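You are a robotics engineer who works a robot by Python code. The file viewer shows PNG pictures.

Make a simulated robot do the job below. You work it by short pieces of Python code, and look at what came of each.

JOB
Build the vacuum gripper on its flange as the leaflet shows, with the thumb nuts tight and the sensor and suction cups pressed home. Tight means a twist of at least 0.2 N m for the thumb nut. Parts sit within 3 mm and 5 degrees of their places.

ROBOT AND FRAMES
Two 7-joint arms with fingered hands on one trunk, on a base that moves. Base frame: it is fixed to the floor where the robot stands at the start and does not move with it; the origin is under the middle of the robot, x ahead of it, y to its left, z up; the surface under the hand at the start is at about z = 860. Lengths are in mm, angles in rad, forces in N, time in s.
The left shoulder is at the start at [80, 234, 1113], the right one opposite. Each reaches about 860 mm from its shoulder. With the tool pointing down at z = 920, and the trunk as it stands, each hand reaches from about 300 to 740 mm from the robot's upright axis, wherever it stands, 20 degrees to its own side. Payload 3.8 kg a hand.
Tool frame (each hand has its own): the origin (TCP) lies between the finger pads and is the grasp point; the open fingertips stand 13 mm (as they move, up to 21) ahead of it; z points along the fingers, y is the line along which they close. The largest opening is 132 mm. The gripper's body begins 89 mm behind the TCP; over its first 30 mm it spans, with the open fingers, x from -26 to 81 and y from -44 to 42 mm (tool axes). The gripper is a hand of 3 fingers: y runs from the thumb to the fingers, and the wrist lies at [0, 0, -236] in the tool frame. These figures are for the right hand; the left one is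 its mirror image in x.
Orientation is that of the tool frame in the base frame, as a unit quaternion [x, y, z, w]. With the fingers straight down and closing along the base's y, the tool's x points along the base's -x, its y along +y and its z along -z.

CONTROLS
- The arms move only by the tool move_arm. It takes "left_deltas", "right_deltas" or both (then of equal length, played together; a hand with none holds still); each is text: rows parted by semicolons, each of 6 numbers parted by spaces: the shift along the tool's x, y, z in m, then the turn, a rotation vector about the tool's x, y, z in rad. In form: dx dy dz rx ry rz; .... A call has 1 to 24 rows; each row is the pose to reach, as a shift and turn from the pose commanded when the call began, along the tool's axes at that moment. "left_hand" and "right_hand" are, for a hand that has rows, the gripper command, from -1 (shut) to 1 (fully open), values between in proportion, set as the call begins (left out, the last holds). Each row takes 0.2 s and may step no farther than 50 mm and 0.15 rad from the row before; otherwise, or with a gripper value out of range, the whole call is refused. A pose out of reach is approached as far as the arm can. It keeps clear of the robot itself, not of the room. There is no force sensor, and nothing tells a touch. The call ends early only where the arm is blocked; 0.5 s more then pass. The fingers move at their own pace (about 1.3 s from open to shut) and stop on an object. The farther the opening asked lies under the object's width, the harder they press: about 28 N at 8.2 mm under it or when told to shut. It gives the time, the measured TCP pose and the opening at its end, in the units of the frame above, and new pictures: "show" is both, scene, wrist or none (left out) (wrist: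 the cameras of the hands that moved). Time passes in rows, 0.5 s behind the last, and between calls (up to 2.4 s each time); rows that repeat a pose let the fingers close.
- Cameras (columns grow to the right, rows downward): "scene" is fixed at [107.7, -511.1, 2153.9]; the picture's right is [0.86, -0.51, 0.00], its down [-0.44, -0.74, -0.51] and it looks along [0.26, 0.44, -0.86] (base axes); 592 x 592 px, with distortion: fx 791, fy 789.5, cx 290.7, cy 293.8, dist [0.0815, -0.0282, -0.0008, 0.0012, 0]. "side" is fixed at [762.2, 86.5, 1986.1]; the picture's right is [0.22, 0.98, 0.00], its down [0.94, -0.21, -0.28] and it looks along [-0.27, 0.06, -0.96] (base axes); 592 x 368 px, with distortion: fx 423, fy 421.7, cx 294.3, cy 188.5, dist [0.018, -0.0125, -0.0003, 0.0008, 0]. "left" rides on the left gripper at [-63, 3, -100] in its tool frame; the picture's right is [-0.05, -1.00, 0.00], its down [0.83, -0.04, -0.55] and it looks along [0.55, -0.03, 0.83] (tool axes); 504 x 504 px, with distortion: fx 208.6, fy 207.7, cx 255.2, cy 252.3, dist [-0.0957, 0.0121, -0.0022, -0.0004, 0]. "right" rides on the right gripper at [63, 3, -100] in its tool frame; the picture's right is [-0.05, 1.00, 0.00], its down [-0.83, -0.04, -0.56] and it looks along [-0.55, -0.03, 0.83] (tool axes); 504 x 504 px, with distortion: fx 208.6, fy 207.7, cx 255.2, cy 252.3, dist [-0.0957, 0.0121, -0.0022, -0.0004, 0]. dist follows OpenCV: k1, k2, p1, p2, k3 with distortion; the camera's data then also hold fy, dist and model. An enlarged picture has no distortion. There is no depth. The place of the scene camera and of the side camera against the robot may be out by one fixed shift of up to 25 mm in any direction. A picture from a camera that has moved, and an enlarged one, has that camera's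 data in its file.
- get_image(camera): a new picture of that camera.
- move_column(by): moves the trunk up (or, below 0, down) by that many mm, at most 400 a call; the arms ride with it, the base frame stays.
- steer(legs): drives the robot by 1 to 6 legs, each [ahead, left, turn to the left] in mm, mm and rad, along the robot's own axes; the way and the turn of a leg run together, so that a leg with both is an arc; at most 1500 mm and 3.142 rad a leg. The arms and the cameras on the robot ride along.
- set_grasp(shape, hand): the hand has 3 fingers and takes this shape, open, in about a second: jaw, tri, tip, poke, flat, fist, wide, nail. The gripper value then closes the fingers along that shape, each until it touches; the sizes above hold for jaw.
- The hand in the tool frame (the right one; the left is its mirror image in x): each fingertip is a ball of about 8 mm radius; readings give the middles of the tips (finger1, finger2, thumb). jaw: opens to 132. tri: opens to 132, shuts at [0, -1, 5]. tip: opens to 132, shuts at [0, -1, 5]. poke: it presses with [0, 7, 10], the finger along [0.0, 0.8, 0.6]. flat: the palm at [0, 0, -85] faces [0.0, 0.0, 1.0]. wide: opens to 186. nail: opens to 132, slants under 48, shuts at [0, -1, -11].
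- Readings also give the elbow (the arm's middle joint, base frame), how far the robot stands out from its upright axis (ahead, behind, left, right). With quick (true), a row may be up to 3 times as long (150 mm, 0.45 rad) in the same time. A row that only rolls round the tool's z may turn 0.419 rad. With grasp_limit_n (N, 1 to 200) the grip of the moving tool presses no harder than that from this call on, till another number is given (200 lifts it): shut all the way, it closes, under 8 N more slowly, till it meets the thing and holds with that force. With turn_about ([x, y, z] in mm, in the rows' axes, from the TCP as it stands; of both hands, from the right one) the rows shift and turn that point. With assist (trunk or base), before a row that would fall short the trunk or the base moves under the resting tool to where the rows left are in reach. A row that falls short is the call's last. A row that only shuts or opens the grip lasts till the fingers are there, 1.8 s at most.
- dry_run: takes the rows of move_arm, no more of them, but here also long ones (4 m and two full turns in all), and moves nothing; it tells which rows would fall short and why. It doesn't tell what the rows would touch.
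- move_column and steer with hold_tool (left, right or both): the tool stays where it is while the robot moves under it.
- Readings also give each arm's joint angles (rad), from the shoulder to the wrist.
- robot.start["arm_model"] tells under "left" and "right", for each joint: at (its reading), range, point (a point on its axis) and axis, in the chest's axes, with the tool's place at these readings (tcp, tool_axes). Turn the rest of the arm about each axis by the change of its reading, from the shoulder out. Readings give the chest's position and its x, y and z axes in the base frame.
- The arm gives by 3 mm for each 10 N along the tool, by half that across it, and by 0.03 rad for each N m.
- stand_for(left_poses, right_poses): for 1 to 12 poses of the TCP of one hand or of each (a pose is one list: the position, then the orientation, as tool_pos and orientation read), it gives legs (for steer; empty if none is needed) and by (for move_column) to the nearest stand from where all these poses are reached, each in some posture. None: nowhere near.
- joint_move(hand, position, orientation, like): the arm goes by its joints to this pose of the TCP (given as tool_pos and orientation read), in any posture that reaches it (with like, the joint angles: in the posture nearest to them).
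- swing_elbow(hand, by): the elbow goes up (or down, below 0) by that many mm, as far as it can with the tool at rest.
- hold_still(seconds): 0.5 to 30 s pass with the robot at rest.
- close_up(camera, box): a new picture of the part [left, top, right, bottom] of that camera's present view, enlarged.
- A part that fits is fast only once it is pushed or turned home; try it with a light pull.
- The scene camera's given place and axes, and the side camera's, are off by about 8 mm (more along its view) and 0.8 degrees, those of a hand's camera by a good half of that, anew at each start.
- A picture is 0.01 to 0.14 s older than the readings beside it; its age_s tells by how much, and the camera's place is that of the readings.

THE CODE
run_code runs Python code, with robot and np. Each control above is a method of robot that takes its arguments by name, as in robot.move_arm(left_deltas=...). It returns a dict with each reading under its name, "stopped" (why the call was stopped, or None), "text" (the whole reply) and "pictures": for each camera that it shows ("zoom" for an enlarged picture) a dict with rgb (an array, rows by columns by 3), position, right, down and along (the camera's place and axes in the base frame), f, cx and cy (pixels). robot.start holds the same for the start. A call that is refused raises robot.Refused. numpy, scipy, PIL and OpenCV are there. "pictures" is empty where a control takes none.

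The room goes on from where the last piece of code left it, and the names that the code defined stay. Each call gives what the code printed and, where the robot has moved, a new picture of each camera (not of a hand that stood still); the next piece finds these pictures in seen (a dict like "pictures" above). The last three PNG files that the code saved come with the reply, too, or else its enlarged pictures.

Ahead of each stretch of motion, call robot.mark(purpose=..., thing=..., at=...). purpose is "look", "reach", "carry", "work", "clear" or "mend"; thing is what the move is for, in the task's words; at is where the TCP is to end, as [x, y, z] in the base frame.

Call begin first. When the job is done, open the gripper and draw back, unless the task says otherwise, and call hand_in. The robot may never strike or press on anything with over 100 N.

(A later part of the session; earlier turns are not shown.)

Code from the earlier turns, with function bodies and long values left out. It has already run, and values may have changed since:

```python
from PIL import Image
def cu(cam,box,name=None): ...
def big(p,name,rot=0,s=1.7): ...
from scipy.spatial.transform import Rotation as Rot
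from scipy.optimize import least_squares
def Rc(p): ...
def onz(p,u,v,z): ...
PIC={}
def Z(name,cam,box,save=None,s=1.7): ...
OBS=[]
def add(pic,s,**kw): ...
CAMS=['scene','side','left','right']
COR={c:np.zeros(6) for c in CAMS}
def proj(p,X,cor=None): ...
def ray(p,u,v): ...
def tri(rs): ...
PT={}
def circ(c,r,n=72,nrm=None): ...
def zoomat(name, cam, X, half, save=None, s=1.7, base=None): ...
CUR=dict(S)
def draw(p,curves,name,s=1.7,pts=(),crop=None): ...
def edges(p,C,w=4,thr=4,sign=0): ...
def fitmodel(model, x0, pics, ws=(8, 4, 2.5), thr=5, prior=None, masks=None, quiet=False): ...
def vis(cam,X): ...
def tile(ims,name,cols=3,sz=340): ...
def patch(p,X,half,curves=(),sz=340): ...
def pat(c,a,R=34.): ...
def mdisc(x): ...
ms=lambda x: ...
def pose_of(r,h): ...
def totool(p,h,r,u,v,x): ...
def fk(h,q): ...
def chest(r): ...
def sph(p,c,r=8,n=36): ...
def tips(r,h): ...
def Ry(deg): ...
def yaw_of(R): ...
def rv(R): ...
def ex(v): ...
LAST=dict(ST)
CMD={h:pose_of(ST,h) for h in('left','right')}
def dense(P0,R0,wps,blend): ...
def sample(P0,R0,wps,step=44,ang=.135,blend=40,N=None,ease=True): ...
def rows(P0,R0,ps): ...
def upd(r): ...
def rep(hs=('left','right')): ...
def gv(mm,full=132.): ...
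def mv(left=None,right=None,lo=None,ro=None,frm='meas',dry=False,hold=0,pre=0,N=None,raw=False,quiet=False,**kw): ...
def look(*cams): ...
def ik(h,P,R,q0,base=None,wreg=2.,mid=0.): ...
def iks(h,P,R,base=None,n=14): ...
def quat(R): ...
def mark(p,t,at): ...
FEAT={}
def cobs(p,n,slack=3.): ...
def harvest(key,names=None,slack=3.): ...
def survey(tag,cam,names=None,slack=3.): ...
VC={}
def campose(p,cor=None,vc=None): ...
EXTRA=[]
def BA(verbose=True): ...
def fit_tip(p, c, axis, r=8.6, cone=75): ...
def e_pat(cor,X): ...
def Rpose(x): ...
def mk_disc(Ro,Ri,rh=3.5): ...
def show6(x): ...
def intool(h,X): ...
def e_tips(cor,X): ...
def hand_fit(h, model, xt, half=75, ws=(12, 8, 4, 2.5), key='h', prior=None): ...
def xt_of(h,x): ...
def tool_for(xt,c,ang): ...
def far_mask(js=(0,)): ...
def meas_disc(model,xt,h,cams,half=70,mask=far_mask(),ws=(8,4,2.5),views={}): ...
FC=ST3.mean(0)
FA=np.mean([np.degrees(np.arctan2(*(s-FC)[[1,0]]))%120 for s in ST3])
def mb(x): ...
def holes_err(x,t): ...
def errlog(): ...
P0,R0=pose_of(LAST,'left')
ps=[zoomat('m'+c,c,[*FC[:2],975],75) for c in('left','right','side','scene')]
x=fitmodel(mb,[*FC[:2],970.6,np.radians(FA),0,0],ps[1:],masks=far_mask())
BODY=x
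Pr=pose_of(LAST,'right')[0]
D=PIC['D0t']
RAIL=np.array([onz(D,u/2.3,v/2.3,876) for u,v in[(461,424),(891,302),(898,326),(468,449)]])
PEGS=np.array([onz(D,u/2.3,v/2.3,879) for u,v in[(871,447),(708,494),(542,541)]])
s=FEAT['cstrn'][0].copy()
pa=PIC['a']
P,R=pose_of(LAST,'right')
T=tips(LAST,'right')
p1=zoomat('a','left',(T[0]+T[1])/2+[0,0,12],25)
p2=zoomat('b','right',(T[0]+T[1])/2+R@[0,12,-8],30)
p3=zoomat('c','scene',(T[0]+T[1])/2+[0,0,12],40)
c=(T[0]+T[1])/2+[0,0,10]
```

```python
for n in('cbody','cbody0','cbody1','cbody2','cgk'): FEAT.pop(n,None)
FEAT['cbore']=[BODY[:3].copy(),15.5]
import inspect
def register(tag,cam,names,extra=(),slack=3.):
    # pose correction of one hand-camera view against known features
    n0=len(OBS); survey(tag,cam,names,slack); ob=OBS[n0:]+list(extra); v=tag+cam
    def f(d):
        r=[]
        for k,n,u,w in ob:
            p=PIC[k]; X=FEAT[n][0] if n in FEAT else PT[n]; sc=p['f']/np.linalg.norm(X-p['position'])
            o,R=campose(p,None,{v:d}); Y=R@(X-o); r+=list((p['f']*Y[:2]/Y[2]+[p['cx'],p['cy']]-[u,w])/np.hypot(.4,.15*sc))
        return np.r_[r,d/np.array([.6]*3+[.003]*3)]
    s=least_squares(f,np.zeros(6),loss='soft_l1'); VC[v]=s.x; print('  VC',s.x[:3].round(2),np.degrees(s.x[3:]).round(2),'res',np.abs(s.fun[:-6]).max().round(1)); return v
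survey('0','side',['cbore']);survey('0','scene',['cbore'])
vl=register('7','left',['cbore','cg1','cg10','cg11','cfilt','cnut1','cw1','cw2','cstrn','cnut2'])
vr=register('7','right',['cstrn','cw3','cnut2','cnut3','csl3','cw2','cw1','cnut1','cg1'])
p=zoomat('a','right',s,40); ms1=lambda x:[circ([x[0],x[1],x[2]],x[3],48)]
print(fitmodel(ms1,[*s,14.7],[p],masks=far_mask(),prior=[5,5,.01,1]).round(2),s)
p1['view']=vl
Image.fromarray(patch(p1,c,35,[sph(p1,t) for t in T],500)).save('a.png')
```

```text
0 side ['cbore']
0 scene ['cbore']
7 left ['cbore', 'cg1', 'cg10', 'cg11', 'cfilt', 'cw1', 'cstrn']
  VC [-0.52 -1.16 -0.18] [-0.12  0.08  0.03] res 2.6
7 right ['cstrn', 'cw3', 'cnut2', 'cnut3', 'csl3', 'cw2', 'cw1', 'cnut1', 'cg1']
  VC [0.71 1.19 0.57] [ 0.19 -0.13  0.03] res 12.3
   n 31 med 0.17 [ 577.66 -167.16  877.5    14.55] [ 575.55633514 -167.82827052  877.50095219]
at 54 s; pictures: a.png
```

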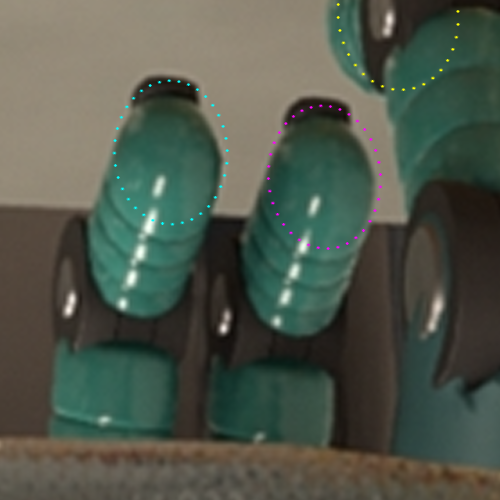

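```python
def BA(verbose=True,sv=np.array([.6]*3+[.0025]*3),thr=2.5):
    vw=lambda o:PIC[o[0]]['view']
    names=[n for n in dict.fromkeys(o[1] for o in OBS) if len({vw(o) for o in OBS if o[1]==n})>1]
    ob=[o for o in OBS if o[1] in names]
    X0=np.array([tri([ray(PIC[o[0]],o[2],o[3]) for o in ob if o[1]==n]) for n in names])
    views=list(dict.fromkeys(vw(o) for o in ob if PIC[o[0]]['cam'] in('left','right'))); nv=len(views)
    sig=np.array([[15]*3+[.012]*3]*2+[[2.5]*3+[.006]*3]*2)
    ci=np.array([CAMS.index(PIC[o[0]]['cam']) for o in ob]); vi=np.array([views.index(vw(o)) if vw(o) in views else nv for o in ob]); ni=np.array([names.index(o[1]) for o in ob])
    Rg=np.array([Rc(PIC[o[0]]) for o in ob]); Pg=np.array([PIC[o[0]]['position'] for o in ob]); F=np.array([PIC[o[0]]['f'] for o in ob]); U=np.array([[o[2]-PIC[o[0]]['cx'],o[3]-PIC[o[0]]['cy']] for o in ob])
    d=np.linalg.norm(X0[ni]-Pg,axis=1); su=np.hypot(.4,.12*F/d)
    def f(x):
        C=x[:24].reshape(4,6); V=np.r_[x[24:24+6*nv].reshape(-1,6),np.zeros((1,6))]; X=x[24+6*nv:].reshape(-1,3); c=C[ci]+V[vi]
        Y=Rot.from_rotvec(c[:,3:]).apply(np.einsum('nij,nj->ni',Rg,X[ni]-Pg)-c[:,:3])
        r=(F[:,None]*Y[:,:2]/Y[:,2:]-U)/su[:,None]; r=r/np.sqrt(np.sqrt(1+(r**2).sum(1)/4))[:,None]
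        cor=dict(zip(CAMS,C))
        return np.concatenate([r.ravel(),(C/sig).ravel(),(V[:nv]/sv).ravel()]+[e(cor,dict(zip(names,X))) for e in EXTRA])
    s=least_squares(f,np.r_[np.concatenate([COR[c] for c in CAMS]),np.concatenate([VC.get(v,np.zeros(6)) for v in views]),X0.ravel()],x_scale='jac',max_nfev=30)
    sd=np.sqrt(np.diag(np.linalg.pinv(s.jac.T@s.jac)))
    for i,c in enumerate(CAMS): COR[c]=s.x[6*i:6*i+6]; print(c,COR[c][:3].round(1),np.degrees(COR[c][3:]).round(2),'sd',sd[6*i:6*i+3].round(1))
    for i,v in enumerate(views):
        VC[v]=s.x[24+6*i:30+6*i]
        if verbose: print('  ',v,VC[v][:3].round(2),np.degrees(VC[v][3:]).round(2))
    for n,X in zip(names,s.x[24+6*nv:].reshape(-1,3)):
        PT[n]=X
        if n in FEAT and np.linalg.norm(X-FEAT[n][0])<5: FEAT[n][0]=X
    r=s.fun[:2*len(ob)].reshape(-1,2); print('rms',np.sqrt((r**2).mean()).round(2),len(ob)); bad=[]
    for o,e in zip(ob,r):
        if np.hypot(*e)>thr: print('  res',o[:2],e.round(1)); bad.append(o)
    if verbose>1: print('; '.join('%s %s'%(n,PT[n].round(1)) for n in names))
    return bad
bad=BA(0,thr=3); OBS[:]=[o for o in OBS if o not in bad]; bad=BA(2)
Image.fromarray(CUR['right']['rgb']).resize((60,60)).save('a.png')
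```

```text
scene [-6.8 -0.9 13.3] [-0.26  0.5   0.25] sd [1.4 1.5 1.1]
side [ 4.5 -3.   6.6] [-0.05  0.23  0.73] sd [1.2 1.3 1. ]
left [-0.4  0.1 -2.6] [-0.08 -0.03  0.02] sd [0.5 0.4 0.6]
right [-0.4 -1.6 -0.1] [ 0.06 -0.27 -0.02] sd [0.3 0.4 0.5]
rms 0.59 209
  res ('5rightcg10', 'cg10') [2.9 1. ]
  res ('5rightcg11', 'cg11') [ 3.3 -1. ]
scene [-7.1 -0.7 13.1] [-0.27  0.49  0.26] sd [1.4 1.5 1.1]
side [ 4.7 -2.6  6.3] [-0.07  0.24  0.72] sd [1.2 1.3 1. ]
left [-0.4 -0.  -2.7] [-0.06 -0.02  0.03] sd [0.5 0.4 0.6]
right [-0.3 -1.7 -0.2] [ 0.09 -0.27 -0.01] sd [0.3 0.4 0.5]
   0left [-0.08  0.43 -0.06] [ 0.05  0.   -0.03]
   0right [-0.6   0.33 -0.31] [ 0.04  0.07 -0.04]
   1right [-0.67 -0.1   0.97] [ 0.    0.01 -0.09]
   2right [0.43 0.03 0.91] [-0.01 -0.04 -0.07]
   2left [ 0.35 -0.05  0.32] [ 0.05 -0.   -0.01]
   4right [-0.42  0.06 -0.4 ] [-0.06  0.14  0.08]
   5right [-0.56 -0.06 -0.32] [0.05 0.08 0.07]
   6left [ 0.03 -0.03  0.11] [-0.03 -0.08  0.  ]
   6right [-0.12 -0.4  -0.8 ] [-0.03  0.09  0.03]
   7left [-0.29 -0.7  -0.34] [-0.13  0.07  0.04]
   7right [0.36 0.91 0.24] [ 0.12 -0.11  0.01]
rms 0.53 207
cupA [720.6  -2.1 900. ]; cupB [725.4 -77.1 900.8]; cupC [ 731.3 -151.9  900.8]; sens [621.7 -23.9 907.8]; p1 [297.4 600.2 903.4]; p2 [354.5 474.  903.4]; p0 [362.6 553.6 886.6]; sA [ 471.9  180.4 1004.1]; sB [ 418.5  205.  1004.1]; sC [ 424.   146.3 1004.1]; bMM [384.1 112.2 872.1]; bMP [372.8 231.4 872.2]; cnut1 [557.7   1.9 885.8]; cnut2 [583.7 -95.7 886. ]; cnut3 [652.5 -96.5 885.9]; cw1 [493.1 -77.4 874.1]; cw2 [ 501.7 -124.5  874.1]; cw3 [ 654.6 -191.8  873.9]; csl1 [517.  -30.3 891.9]; csl2 [563.3 -42.8 892. ]; ccupA [720.9  -2.2 904.8]; ccupB [726.3 -76.8 904.9]; ccupC [ 732.  -151.6  904.9]; cstrn [ 576.  -167.6  877.5]; cfilt [ 522.2 -205.5  884.8]; cg1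 [ 394.7 -193.9  877.2]; cg10 [ 427.9 -186.7  877.2]; cg2 [369.4 -76.7 877.2]; cg20 [402.6 -69.6 877.2]; cg21 [346.6 -51.6 877.3]; cg22 [ 359.  -109.1  877.4]; cfl [438.1 177.  938.7]; cg11 [ 371.9 -168.8  877.3]; cg12 [ 384.3 -226.3  877.3]; cbody [621.8 679.4 888.6]; cbody0 [614.1 712.4 888.7]; cbody1 [596.9 656.1 888.9]; csl3 [ 626.1 -143.2  892.2]; csp0 [366.  587.4 871.1]; csp1 [331.7 539.6 871.1]; csp2 [390.2 533.7 871.1]; p3 [434.6 586.6 903.4]; cgk [438.  177.2 942.7]; cbore [438.8 177.3 971. ]
at 54 s; pictures: a.png
```

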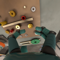

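```python
def true_pose(h,view):
    p=dict(CUR[h]); p.pop('_R',None); p['view']=None; o0,R0=campose(p); p['view']=view; o1,R1=campose(p)
    P,R=pose_of(LAST,h); D=R1.T@R0; return o1+D@(P-o0),D@R
def mvt(h,base,wps,**kw):
    # move with the start pose taken as base (e.g. as found by the camera)
    CMD[h]=base; return mv(**{h:wps},frm='cmd',**kw)
def grip(h,val,lim=None,**kw):
    if lim: kw['grasp_limit_n']=lim
    r=mv(**{h:[CMD[h]]},frm='cmd',raw=True,**{h[0]+'o':val},**kw); print('  tips',LAST[h+'_fingertips']); return r
ST3=np.array([PT[n] for n in('sA','sB','sC')]); FC=ST3.mean(0); FA=np.mean([np.degrees(np.arctan2(*(s-FC)[[1,0]]))%120 for s in ST3])
TP_=true_pose('right',vr); print(TP_[0])
s=FEAT['cstrn'][0].copy(); P=np.r_[s[:2]+1.0*Ry(283)[:2,1],868.5]
mark('reach','brass strainer',P)
r=mvt('right',TP_,[(P+[0,0,22],283),(P,283)],ro=gv(39),step=9,blend=8); print(LAST['right_fingertips'])
look('right','left'); p=zoomat('a','right',s,45,'a.png'); x=fitmodel(ms1,[*s,14.7],[p],masks=far_mask(),prior=[5,5,.01,1]); print(intool('right',x[:3]))
q=zoomat('b','left',s,50); q['view']=vl; draw(q,[sph(q,t) for t in tips(LAST,'right')],'b.png');
```

```text
[ 573.23707036 -168.43480724  910.65044969]
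right [ 578.3 -168.4  868.1] yaw 282.97 tilt [0.56 0.18] open 39.4 nail q [ 1.67  1.38 -1.3   1.62 -1.48  1.43 -1.18]
t 55.6 stopped None
[[12.1, 27.7, -11.3], [-12.5, 27.4, -10.2], [-0.5, -28.8, -12.6]]
   n 32 med 0.14 [-1.7303345  -1.12086975 -9.4570987 ]
at 56 s; pictures: scene, right, side, a.png, b.png
```

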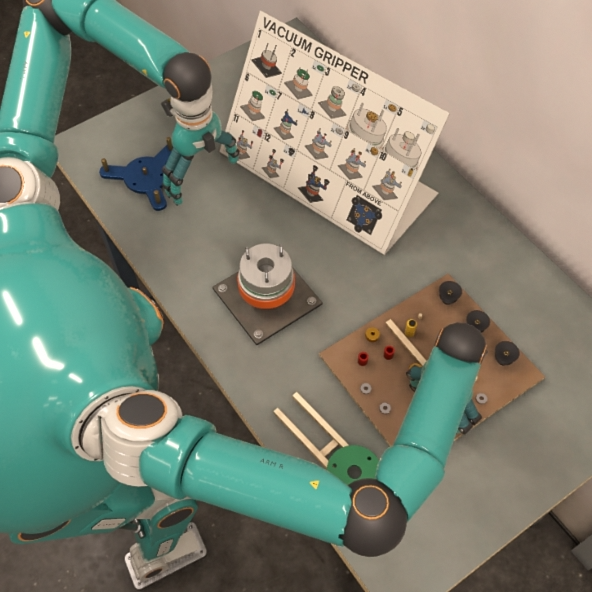

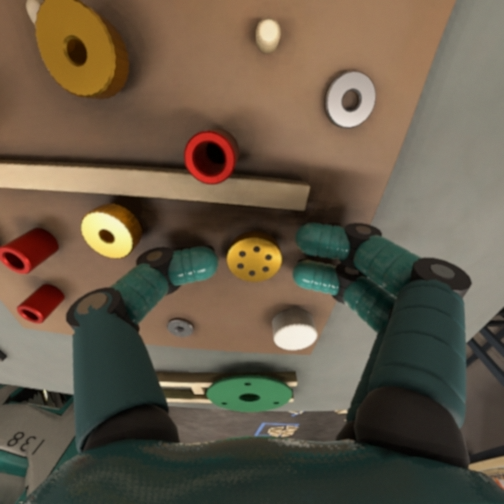

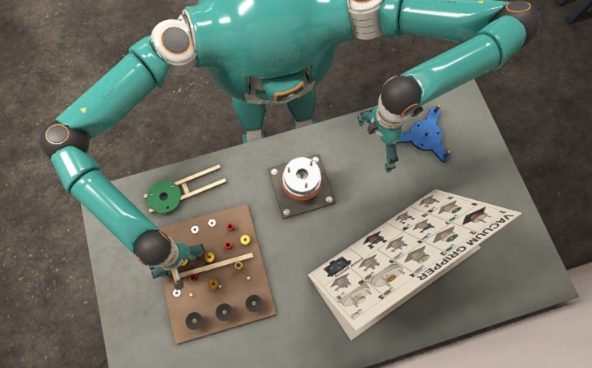

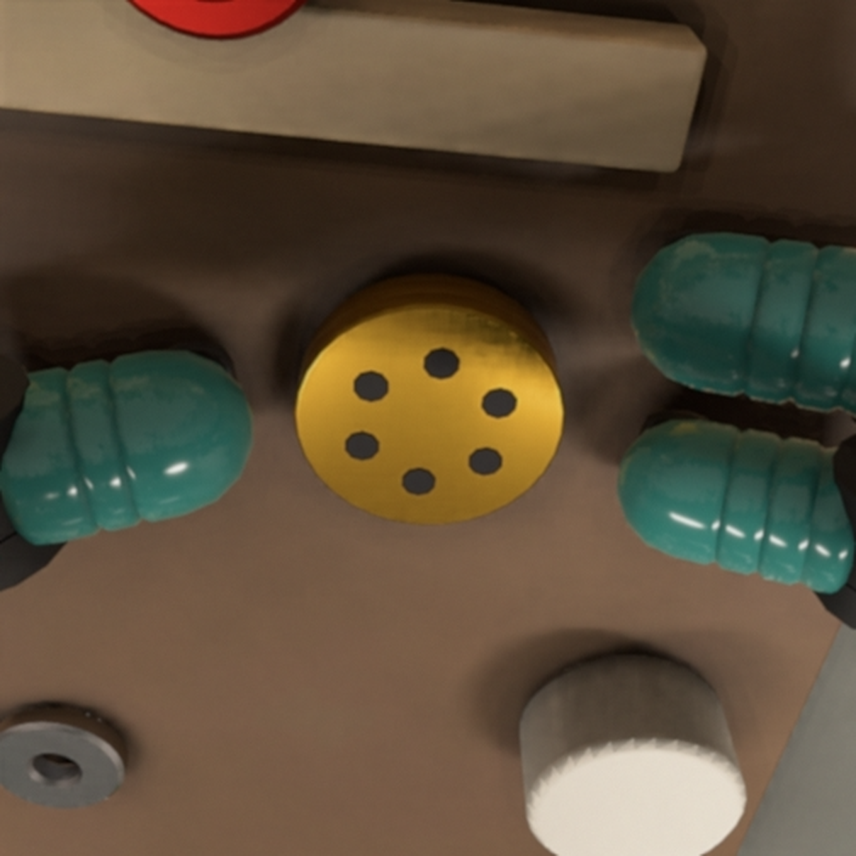

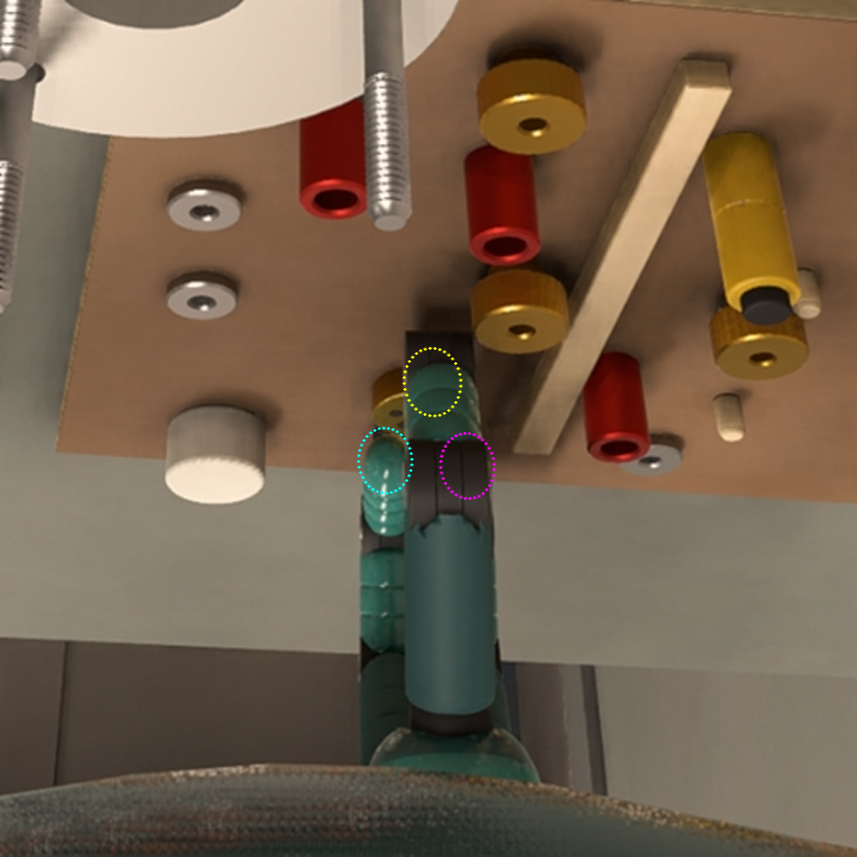

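```python
grip('right',-1,5)
look('right'); a=zoomat('a','right',s,45)['rgb']
mark('carry','brass strainer',[FC[0],FC[1],972])
r=mv(right=[(CMD['right'][0]+[0,0,20],None)],frm='cmd',step=8); print(LAST['right_fingertips'])
look('right','left'); P,R=pose_of(LAST,'right'); c=P+R@[0,0,-8]
p=zoomat('a','right',c,45); q=zoomat('b','left',c,50)
tile([a,p['rgb'],patch(q,c,40,[],500)],'a.png',2,500)
```

```text
right [ 578.4 -168.3  868.5] yaw 282.97 tilt [0.56 0.18] open 20.6 nail q [ 1.67  1.38 -1.3   1.62 -1.48  1.43 -1.18]
t 56.9 stopped None
  tips [[12.2, 13.6, -11.0], [-11.6, 18.3, -11.2], [0.8, -23.2, -11.8]]
right [ 578.2 -168.   888. ] yaw 282.97 tilt [0.66 0.31] open 19.4 nail q [ 1.7   1.39 -1.28  1.62 -1.46  1.47 -1.18]
t 57.9 stopped None
[[12.3, 15.4, -11.3], [-11.4, 17.9, -11.3], [0.1, -20.9, -12.3]]
at 58 s; pictures: scene, right, side, a.png
```

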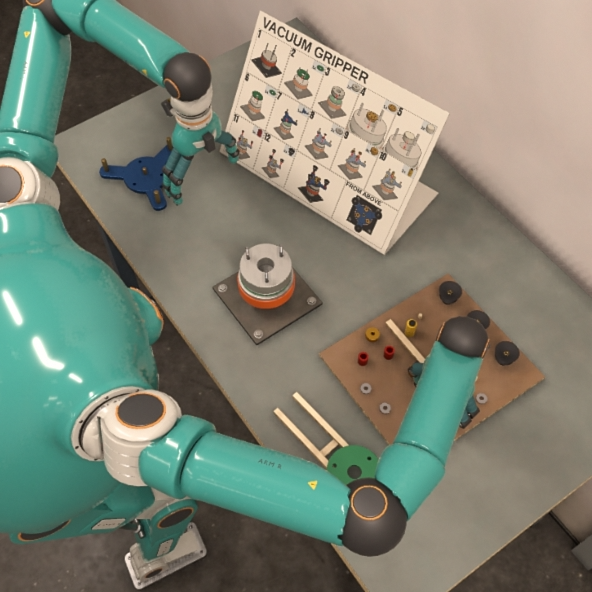

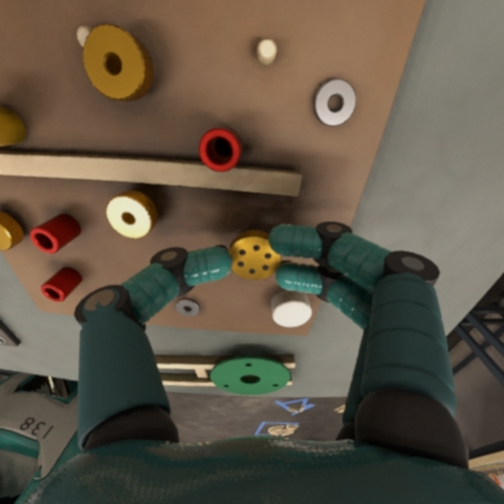

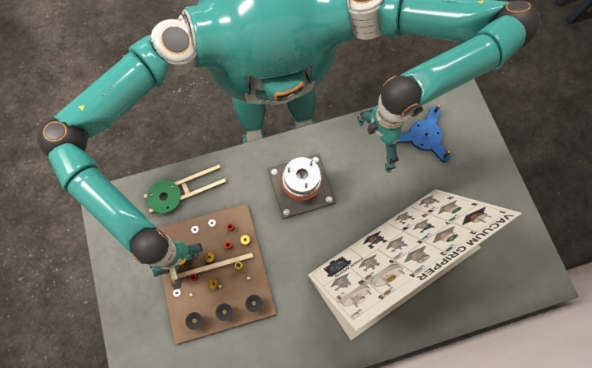

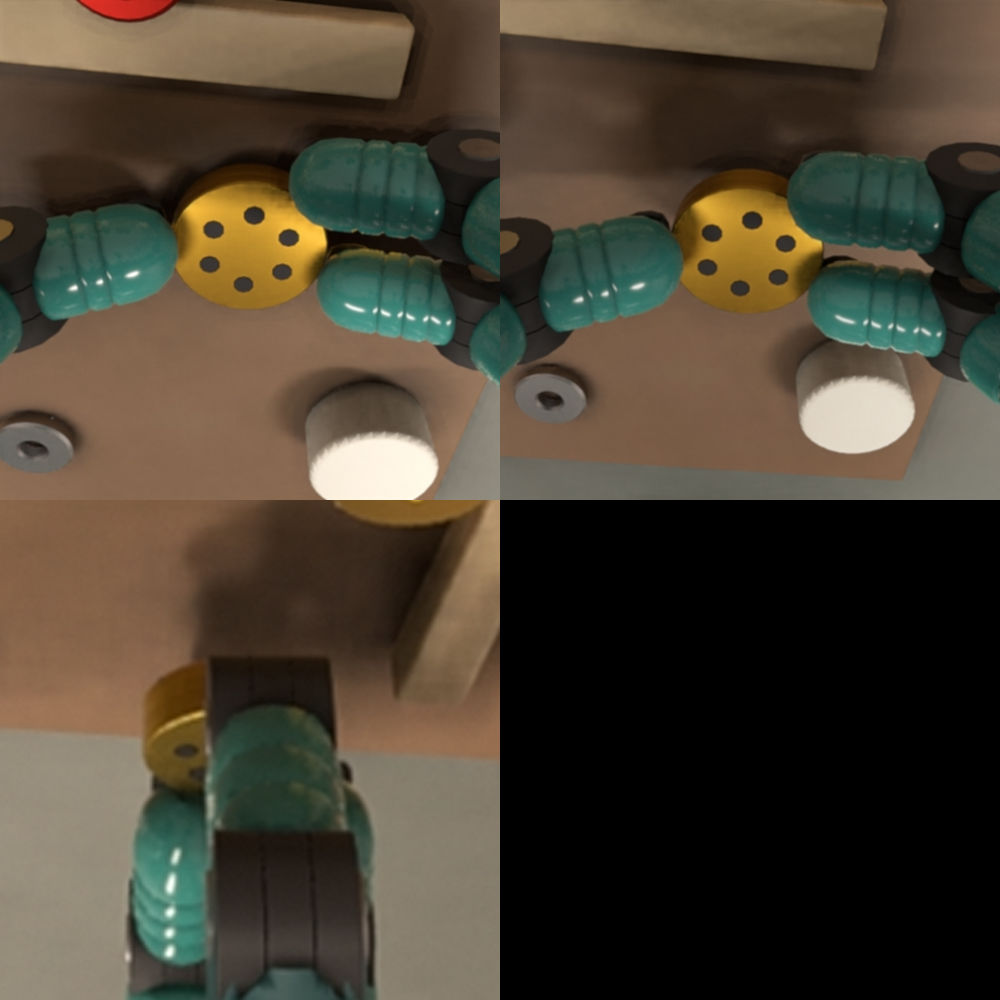

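```python
def mstr(x,Rd=8.2,rd=1.8):
    R=Rpose(x); return [circ([0,0,0],14.6,60)@R.T+x[:3]]+[circ([Rd*np.cos(k*np.pi/3),Rd*np.sin(k*np.pi/3),0],rd,16)@R.T+x[:3] for k in range(6)]
pz=PIC['7rightcstrn']; best=None
d0=onz(PIC['strnside'],*proj(PIC['strnside'],s)[0],877.5)
for a in np.radians(np.arange(0,60,6)):
    y=fitmodel(lambda y:mstr(np.r_[y[:2],877.5,y[2],0,0],y[3],y[4]),[*s[:2],a,8.2,1.8],[pz],ws=(5,3),masks=far_mask(),quiet=True)
    sc=sum(edges(pz,C,1.5,15)[2].sum() for C in mstr(np.r_[y[:2],877.5,y[2],0,0],y[3],y[4])[1:])
    if best is None or sc>best[0]: best=(sc,y)
print(best); Rd,rd=best[1][3:]; ms6=lambda x:mstr(x,Rd,rd)
def fit_str(ps,c,a0=None,**k):
    best=None
    for a in (np.radians(np.arange(0,60,10)) if a0 is None else [a0]):
        x=fitmodel(ms6,[*c,a,0,0],ps,ws=(9,5,3,2),masks=far_mask(),quiet=True,**k); sc=sum(edges(p,C,1.5,15)[2].sum() for p in ps for C in ms6(x)[1:])
        if best is None or sc>best[0]: best=(sc,x)
    print(best[0],end=' '); show6(best[1]); return best[1]
x=fit_str([p],P+R@[-1.5,0,-8.5]); XT=xt_of('right',x); print(XT[0])
for n,uv,xx in [('f1 dip',(333,230),22),('th dip',(170,257),11),('f1 pip',(410,263),24)]: print(n,totool(CUR['right'],'right',LAST,*uv,xx).round(1))
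draw(p,ms6(x),'a.png');
```

```text
(np.int64(96), array([ 575.7106802 , -167.55319359,    0.01622486,    8.02832098,    1.92548087]))
96 c [ 575.2  -167.55  894.6 ] ang 1.71 tilt [-2.1  -0.66]
[-2.74558264 -1.12923243 -6.62754873]
f1 dip [ 22.   34.1 -21.4]
th dip [ 11.  -40.2 -20.2]
f1 pip [ 24.   50.7 -49.2]
at 58 s; pictures: a.png
```

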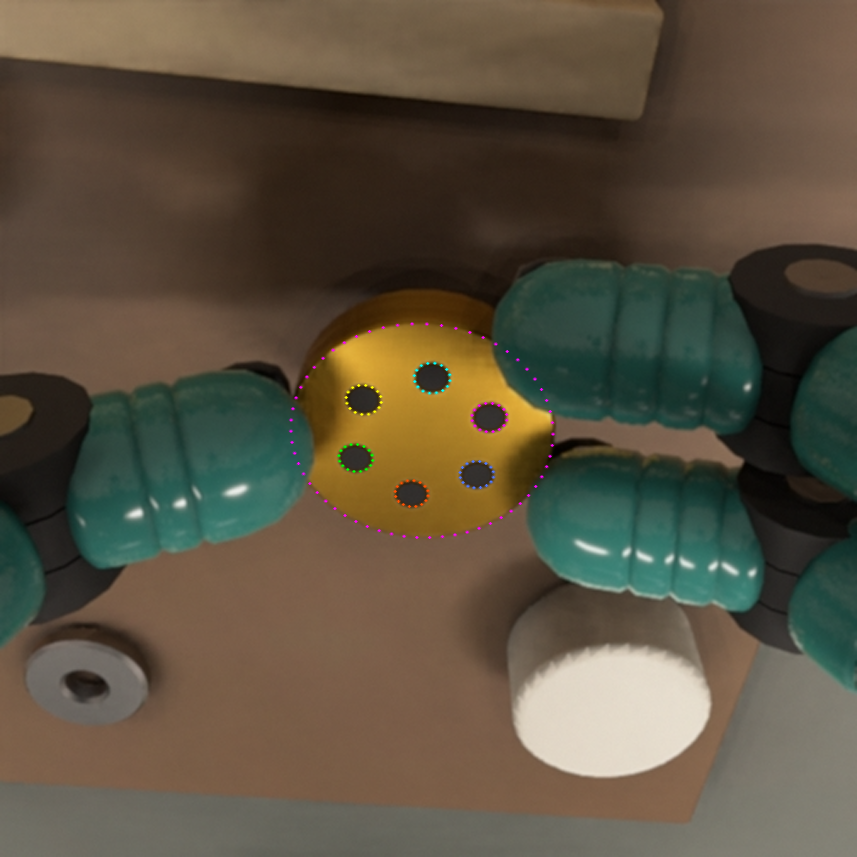

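```python
BORE=FEAT['cbore'][0].copy(); print(BORE,FC)
yw=242; T=np.r_[BORE[:2],1012]-Ry(yw)@[-2,-1,0]; P0=pose_of(LAST,'right')[0]
r=mv(right=[(P0+[-8,8,60],None),([T[0]+25,T[1]-90,1030],yw),(T+[0,0,12],yw),(T,yw)],step=34); print(LAST['right_fingertips'])
look(); P,R=pose_of(LAST,'right'); c=P+R@XT[0]
ps=[zoomat('m'+k,k,c-[0,0,15],50) for k in('right','left','side','scene')]; ps[1]['view']=vl
tile([patch(q,c-[0,0,15],50,[circ(BORE,15.5),circ(c,14.6)]+[circ(s_,2,16) for s_ in ST3],500) for q in ps],'a.png',2,500)
```

```text
[438.82030749 177.25565507 970.96347374] [ 438.13344607  177.23703009 1004.13803906]
right [ 440.3  176.1 1009.6] yaw 241.87 tilt [-0.28 -0.17] open 18.2 nail q [ 2.18  0.76 -1.26  1.85 -1.24  1.62  0.51]
t 61.3 stopped None
[[12.2, 14.3, -11.7], [-12.6, 17.3, -10.0], [-0.1, -21.2, -10.5]]
at 61 s; pictures: scene, right, side, a.png
```

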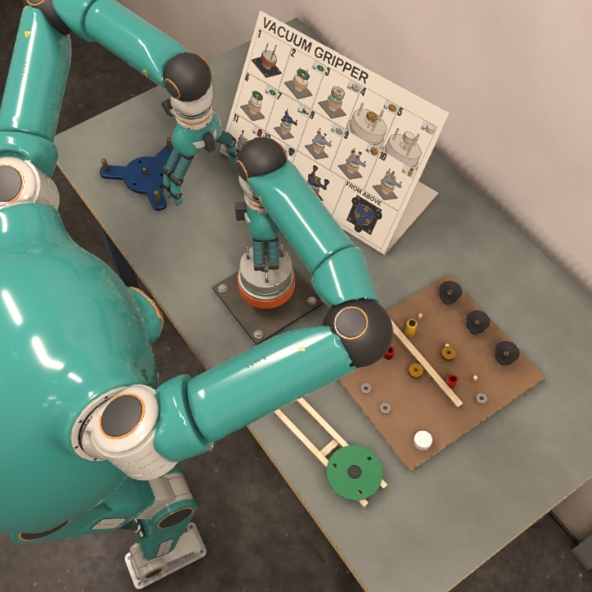

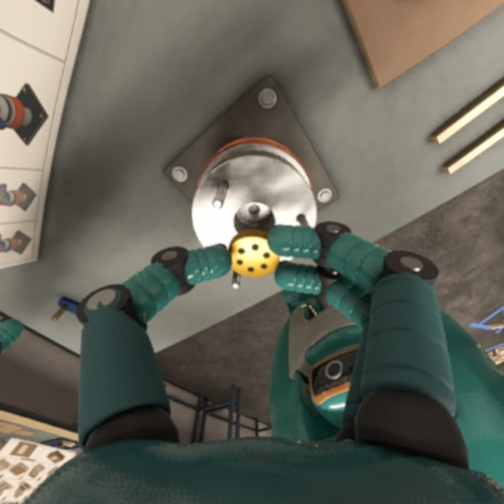

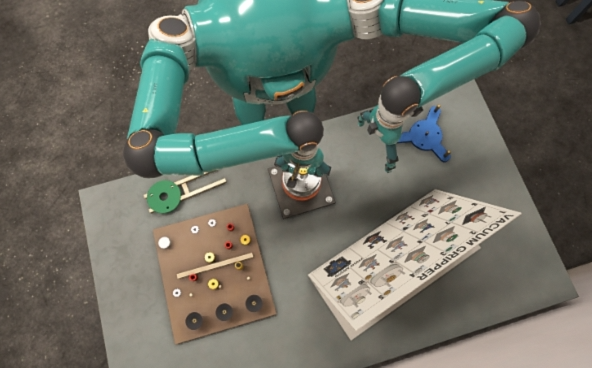

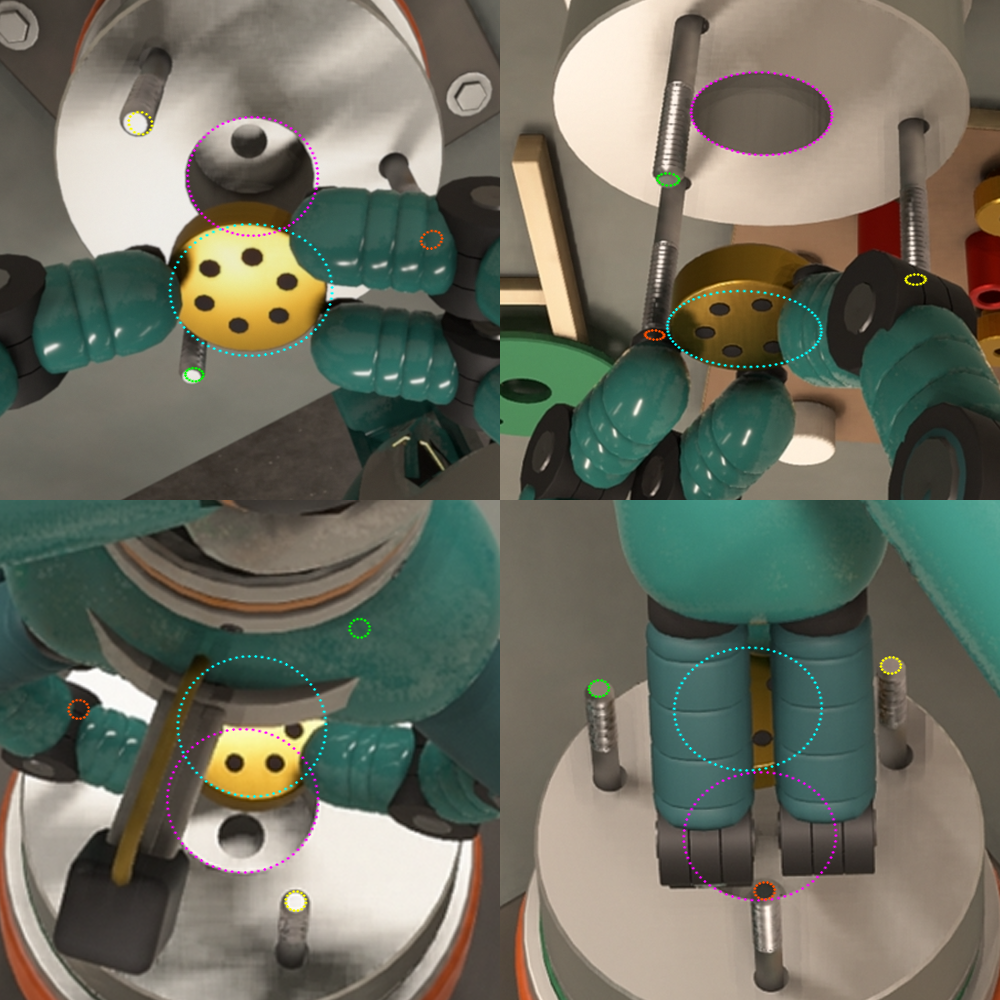

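```python
Rw=R@XT[1]; a0=np.arctan2(Rw[1,0],Rw[0,0])
xr=fit_str(ps[:1],c,a0); x=fit_str(ps[1:3],xr[:3],xr[3]); print(intool('right',xr[:3]),intool('right',x[:3]))
xl=fit_str(ps[1:2],x[:3],x[3])
tile([patch(q,x[:3]-[0,0,4],24,ms6(x)+[circ([0,0,-8],14.7)@Rpose(x).T+x[:3]],500) for q in ps],'a.png',2,500)
```

```text
95 c [ 439.04  179.32 1015.68] ang -40.04 tilt [-5.5   0.06]
107 c [ 438.92  178.57 1015.86] ang -40.03 tilt [-4.52  0.38]
[-2.64923184 -2.21497558 -6.08360659] [-2.39888319 -1.49437984 -6.26528634]
58 c [ 439.1   176.67 1015.  ] ang -40.31 tilt [-4.64  0.37]
at 61 s; pictures: a.png
```

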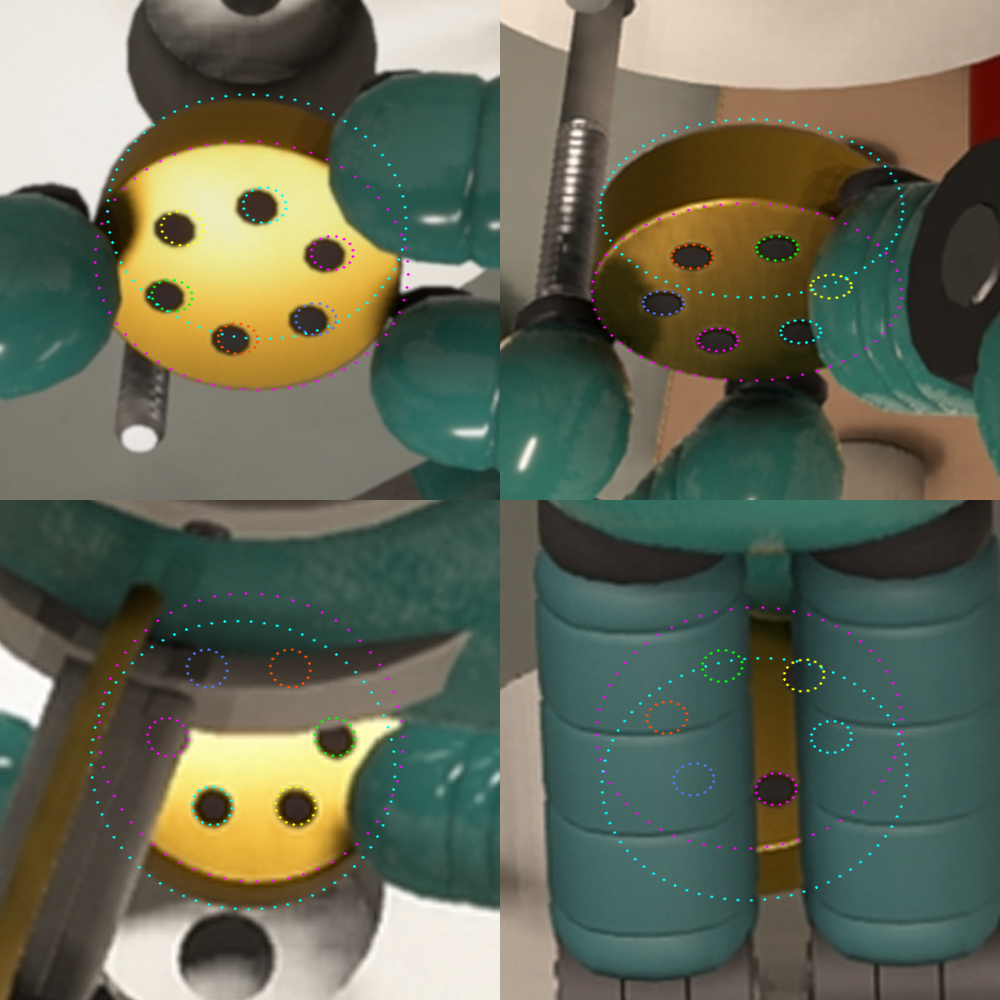

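```python
XT=xt_of('right',x)
def stud_x(T,RT,h=21):
    a=RT.T@(ST3[2]-T); d=RT.T@[0,0,1.]; return a+d*(-h-a[2])/d[2]
angs=np.degrees(x[3])+np.arange(-8,8,.25); tgt=BORE+[0,0,8+3.]
a=min(angs,key=lambda a:abs(stud_x(*tool_for(XT,tgt,a))[0])); T,RT=tool_for(XT,tgt,a); print(a,yaw_of(RT),stud_x(T,RT),stud_x(T,RT,5),stud_x(T,RT,33))
r=mv(right=[(T+[0,0,29],RT),(T,RT)],step=7,ang=.04,blend=3); print(LAST['right_fingertips'])
def meas_str():
    look('right','left'); P,R=pose_of(LAST,'right'); c=P+R@XT[0]; Rw=R@XT[1]; a0=np.arctan2(Rw[1,0],Rw[0,0])
    ps=[zoomat('m'+k,k,c-[0,0,5],35) for k in('right','left','side','scene')]; ps[1]['view']=vl
    xr=fit_str(ps[:1],c,a0); x=fit_str(ps[1:3],xr[:3],xr[3]); print('bottom-bore',(x[:3]+Rpose(x)@[0,0,-8]-BORE).round(2),intool('right',x[:3]).round(1))
    tile([patch(q,x[:3]-[0,0,4],32,ms6(x)+[circ(BORE,15.5)],500) for q in ps],'a.png',2,500); return x,ps
x,ps=meas_str()
```

```text
-42.276768461682316 239.56560275543464 [ -0.052035   31.7925044 -21.       ] [ 0.49756086 32.87997523 -5.        ] [ -0.4642319   30.97690127 -33.        ]
right [440.4 175.9 975.3] yaw 239.68 tilt [0.49 4.02] open 18.2 nail q [ 2.1   0.8  -1.28  1.94 -1.32  1.51  0.56]
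t 63.4 stopped None
[[12.2, 14.3, -11.7], [-12.6, 17.3, -10.0], [-0.1, -21.2, -10.5]]
95 c [439.38 177.64 981.91] ang -42.39 tilt [-1.1  -0.54]
112 c [438.71 177.75 982.24] ang -42.48 tilt [-0.26 -0.11]
bottom-bore [-0.09  0.46  3.27] [-2.6 -1.2 -6.8]
at 63 s; pictures: scene, right, side, a.png
```

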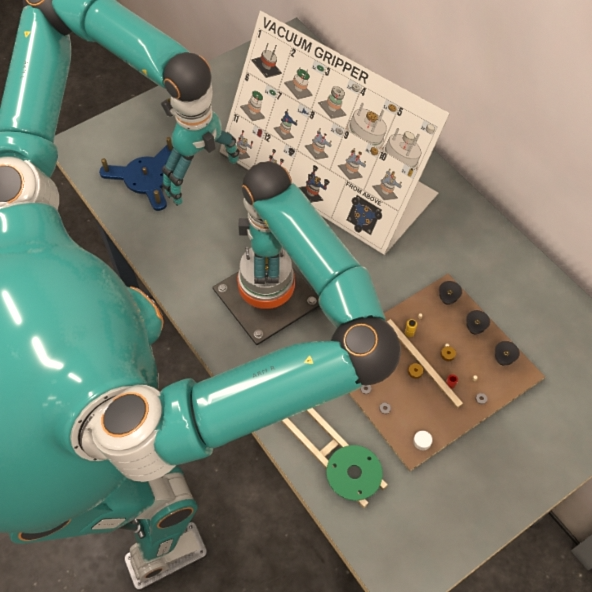

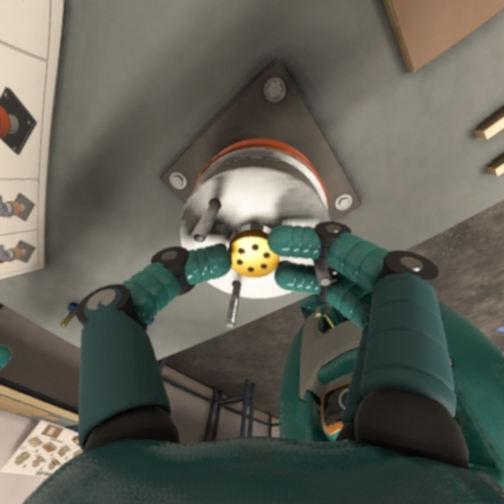

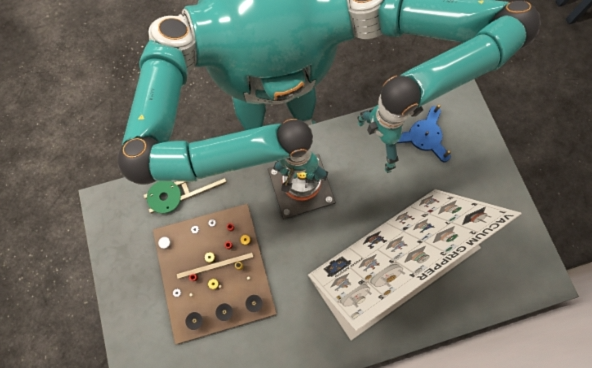

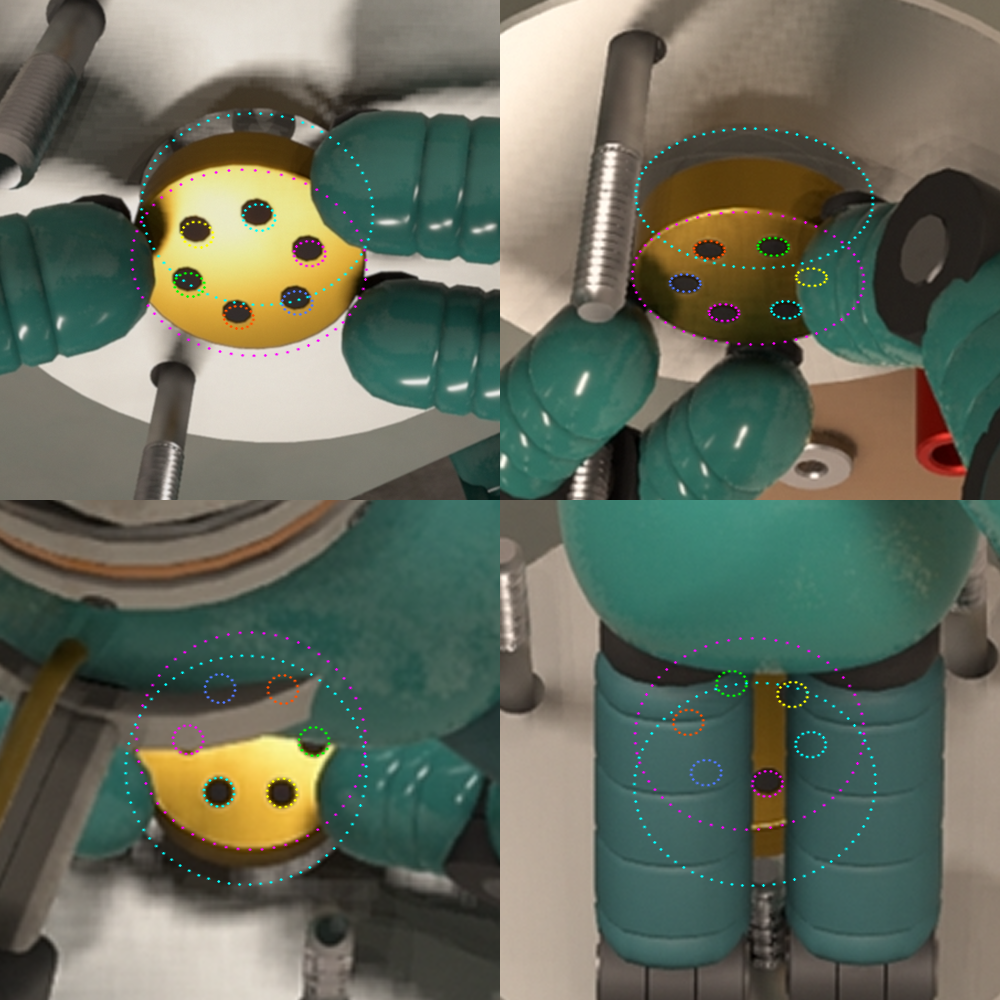

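```python
XT=xt_of('right',x); P0,R0=pose_of(LAST,'right')
r=mv(right=[(P0+[0.1,-.45,-4.8],R0)],N=2)
x,ps=meas_str()
```

```text
right [440.2 175.2 970.8] yaw 239.68 tilt [0.49 4.02] open 18.2 nail q [ 2.1   0.8  -1.28  1.94 -1.33  1.51  0.57]
t 64.1 stopped None
95 c [438.78 178.3  977.34] ang -42.42 tilt [-1.08 -0.5 ]
115 c [438.65 177.75 977.8 ] ang -42.49 tilt [-0.27 -0.08]
bottom-bore [-0.16  0.46 -1.17] [-2.8 -1.9 -6.8]
at 64 s; pictures: scene, right, side, a.png
```

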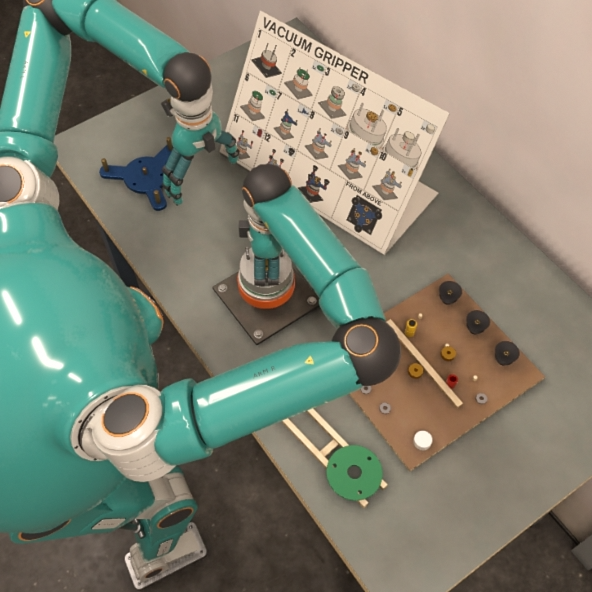

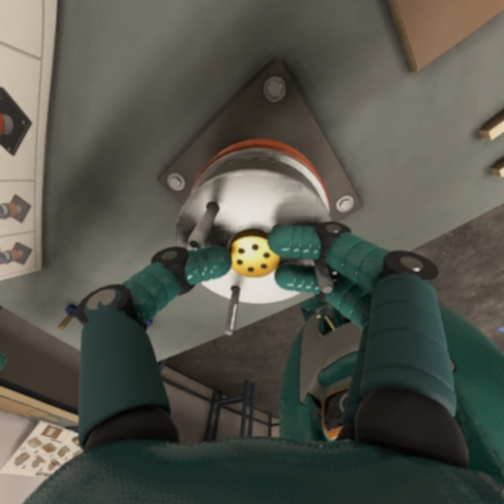

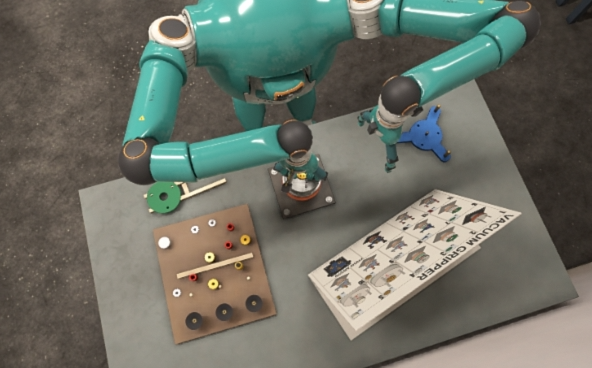

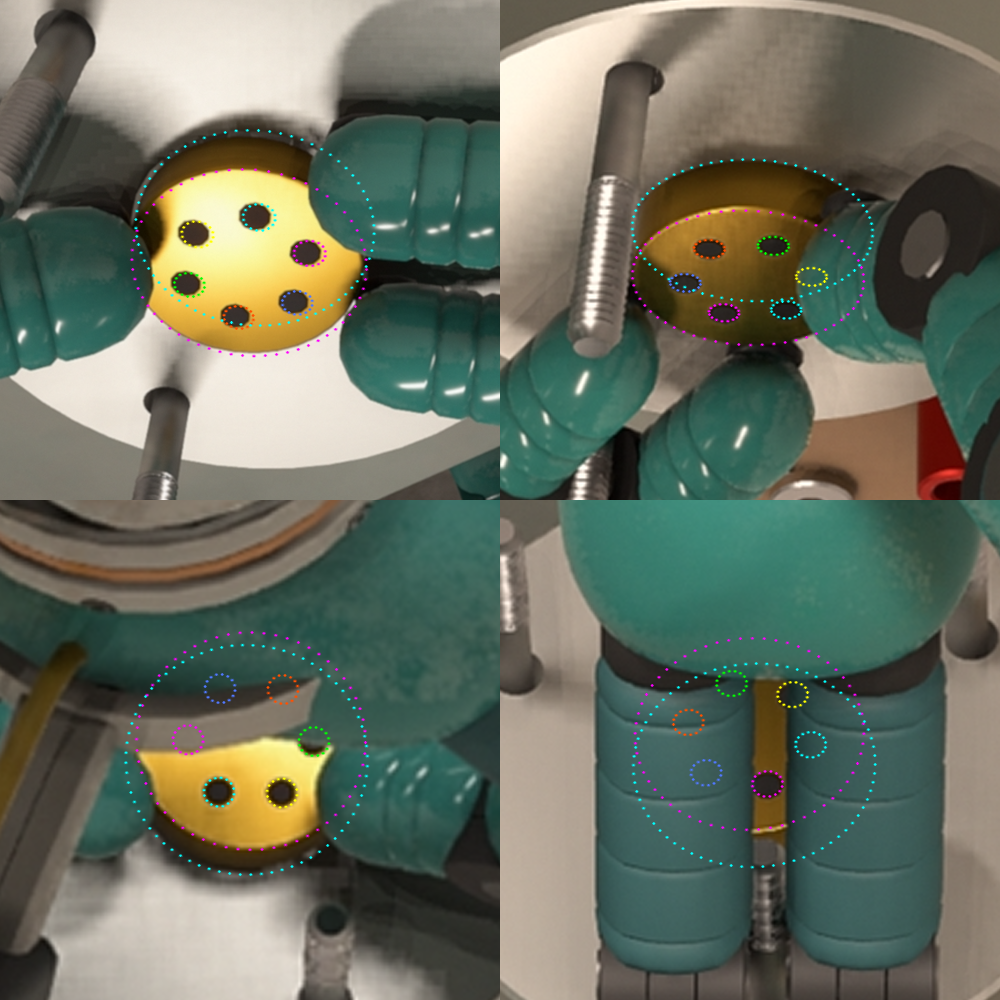

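```python
mark('clear','brass strainer',[BORE[0],BORE[1],1015])
grip('right',gv(40)); look('right')
ps=[zoomat('m'+k,k,BORE-[0,0,5],35) for k in('right','side')]
tile([patch(q,BORE-[0,0,4],32,[circ(BORE,15.5),circ(BORE-[0,0,15.5],14.6)],500) for q in ps],'a.png',2,500)
```

```text
right [440.3 175.2 971.1] yaw 239.68 tilt [0.49 4.02] open 38.6 nail q [ 2.1   0.8  -1.28  1.94 -1.33  1.51  0.57]
t 65.5 stopped None
  tips [[12.0, 27.8, -12.0], [-11.6, 28.2, -10.9], [-0.2, -30.2, -10.8]]
at 66 s; pictures: scene, right, side, a.png
```

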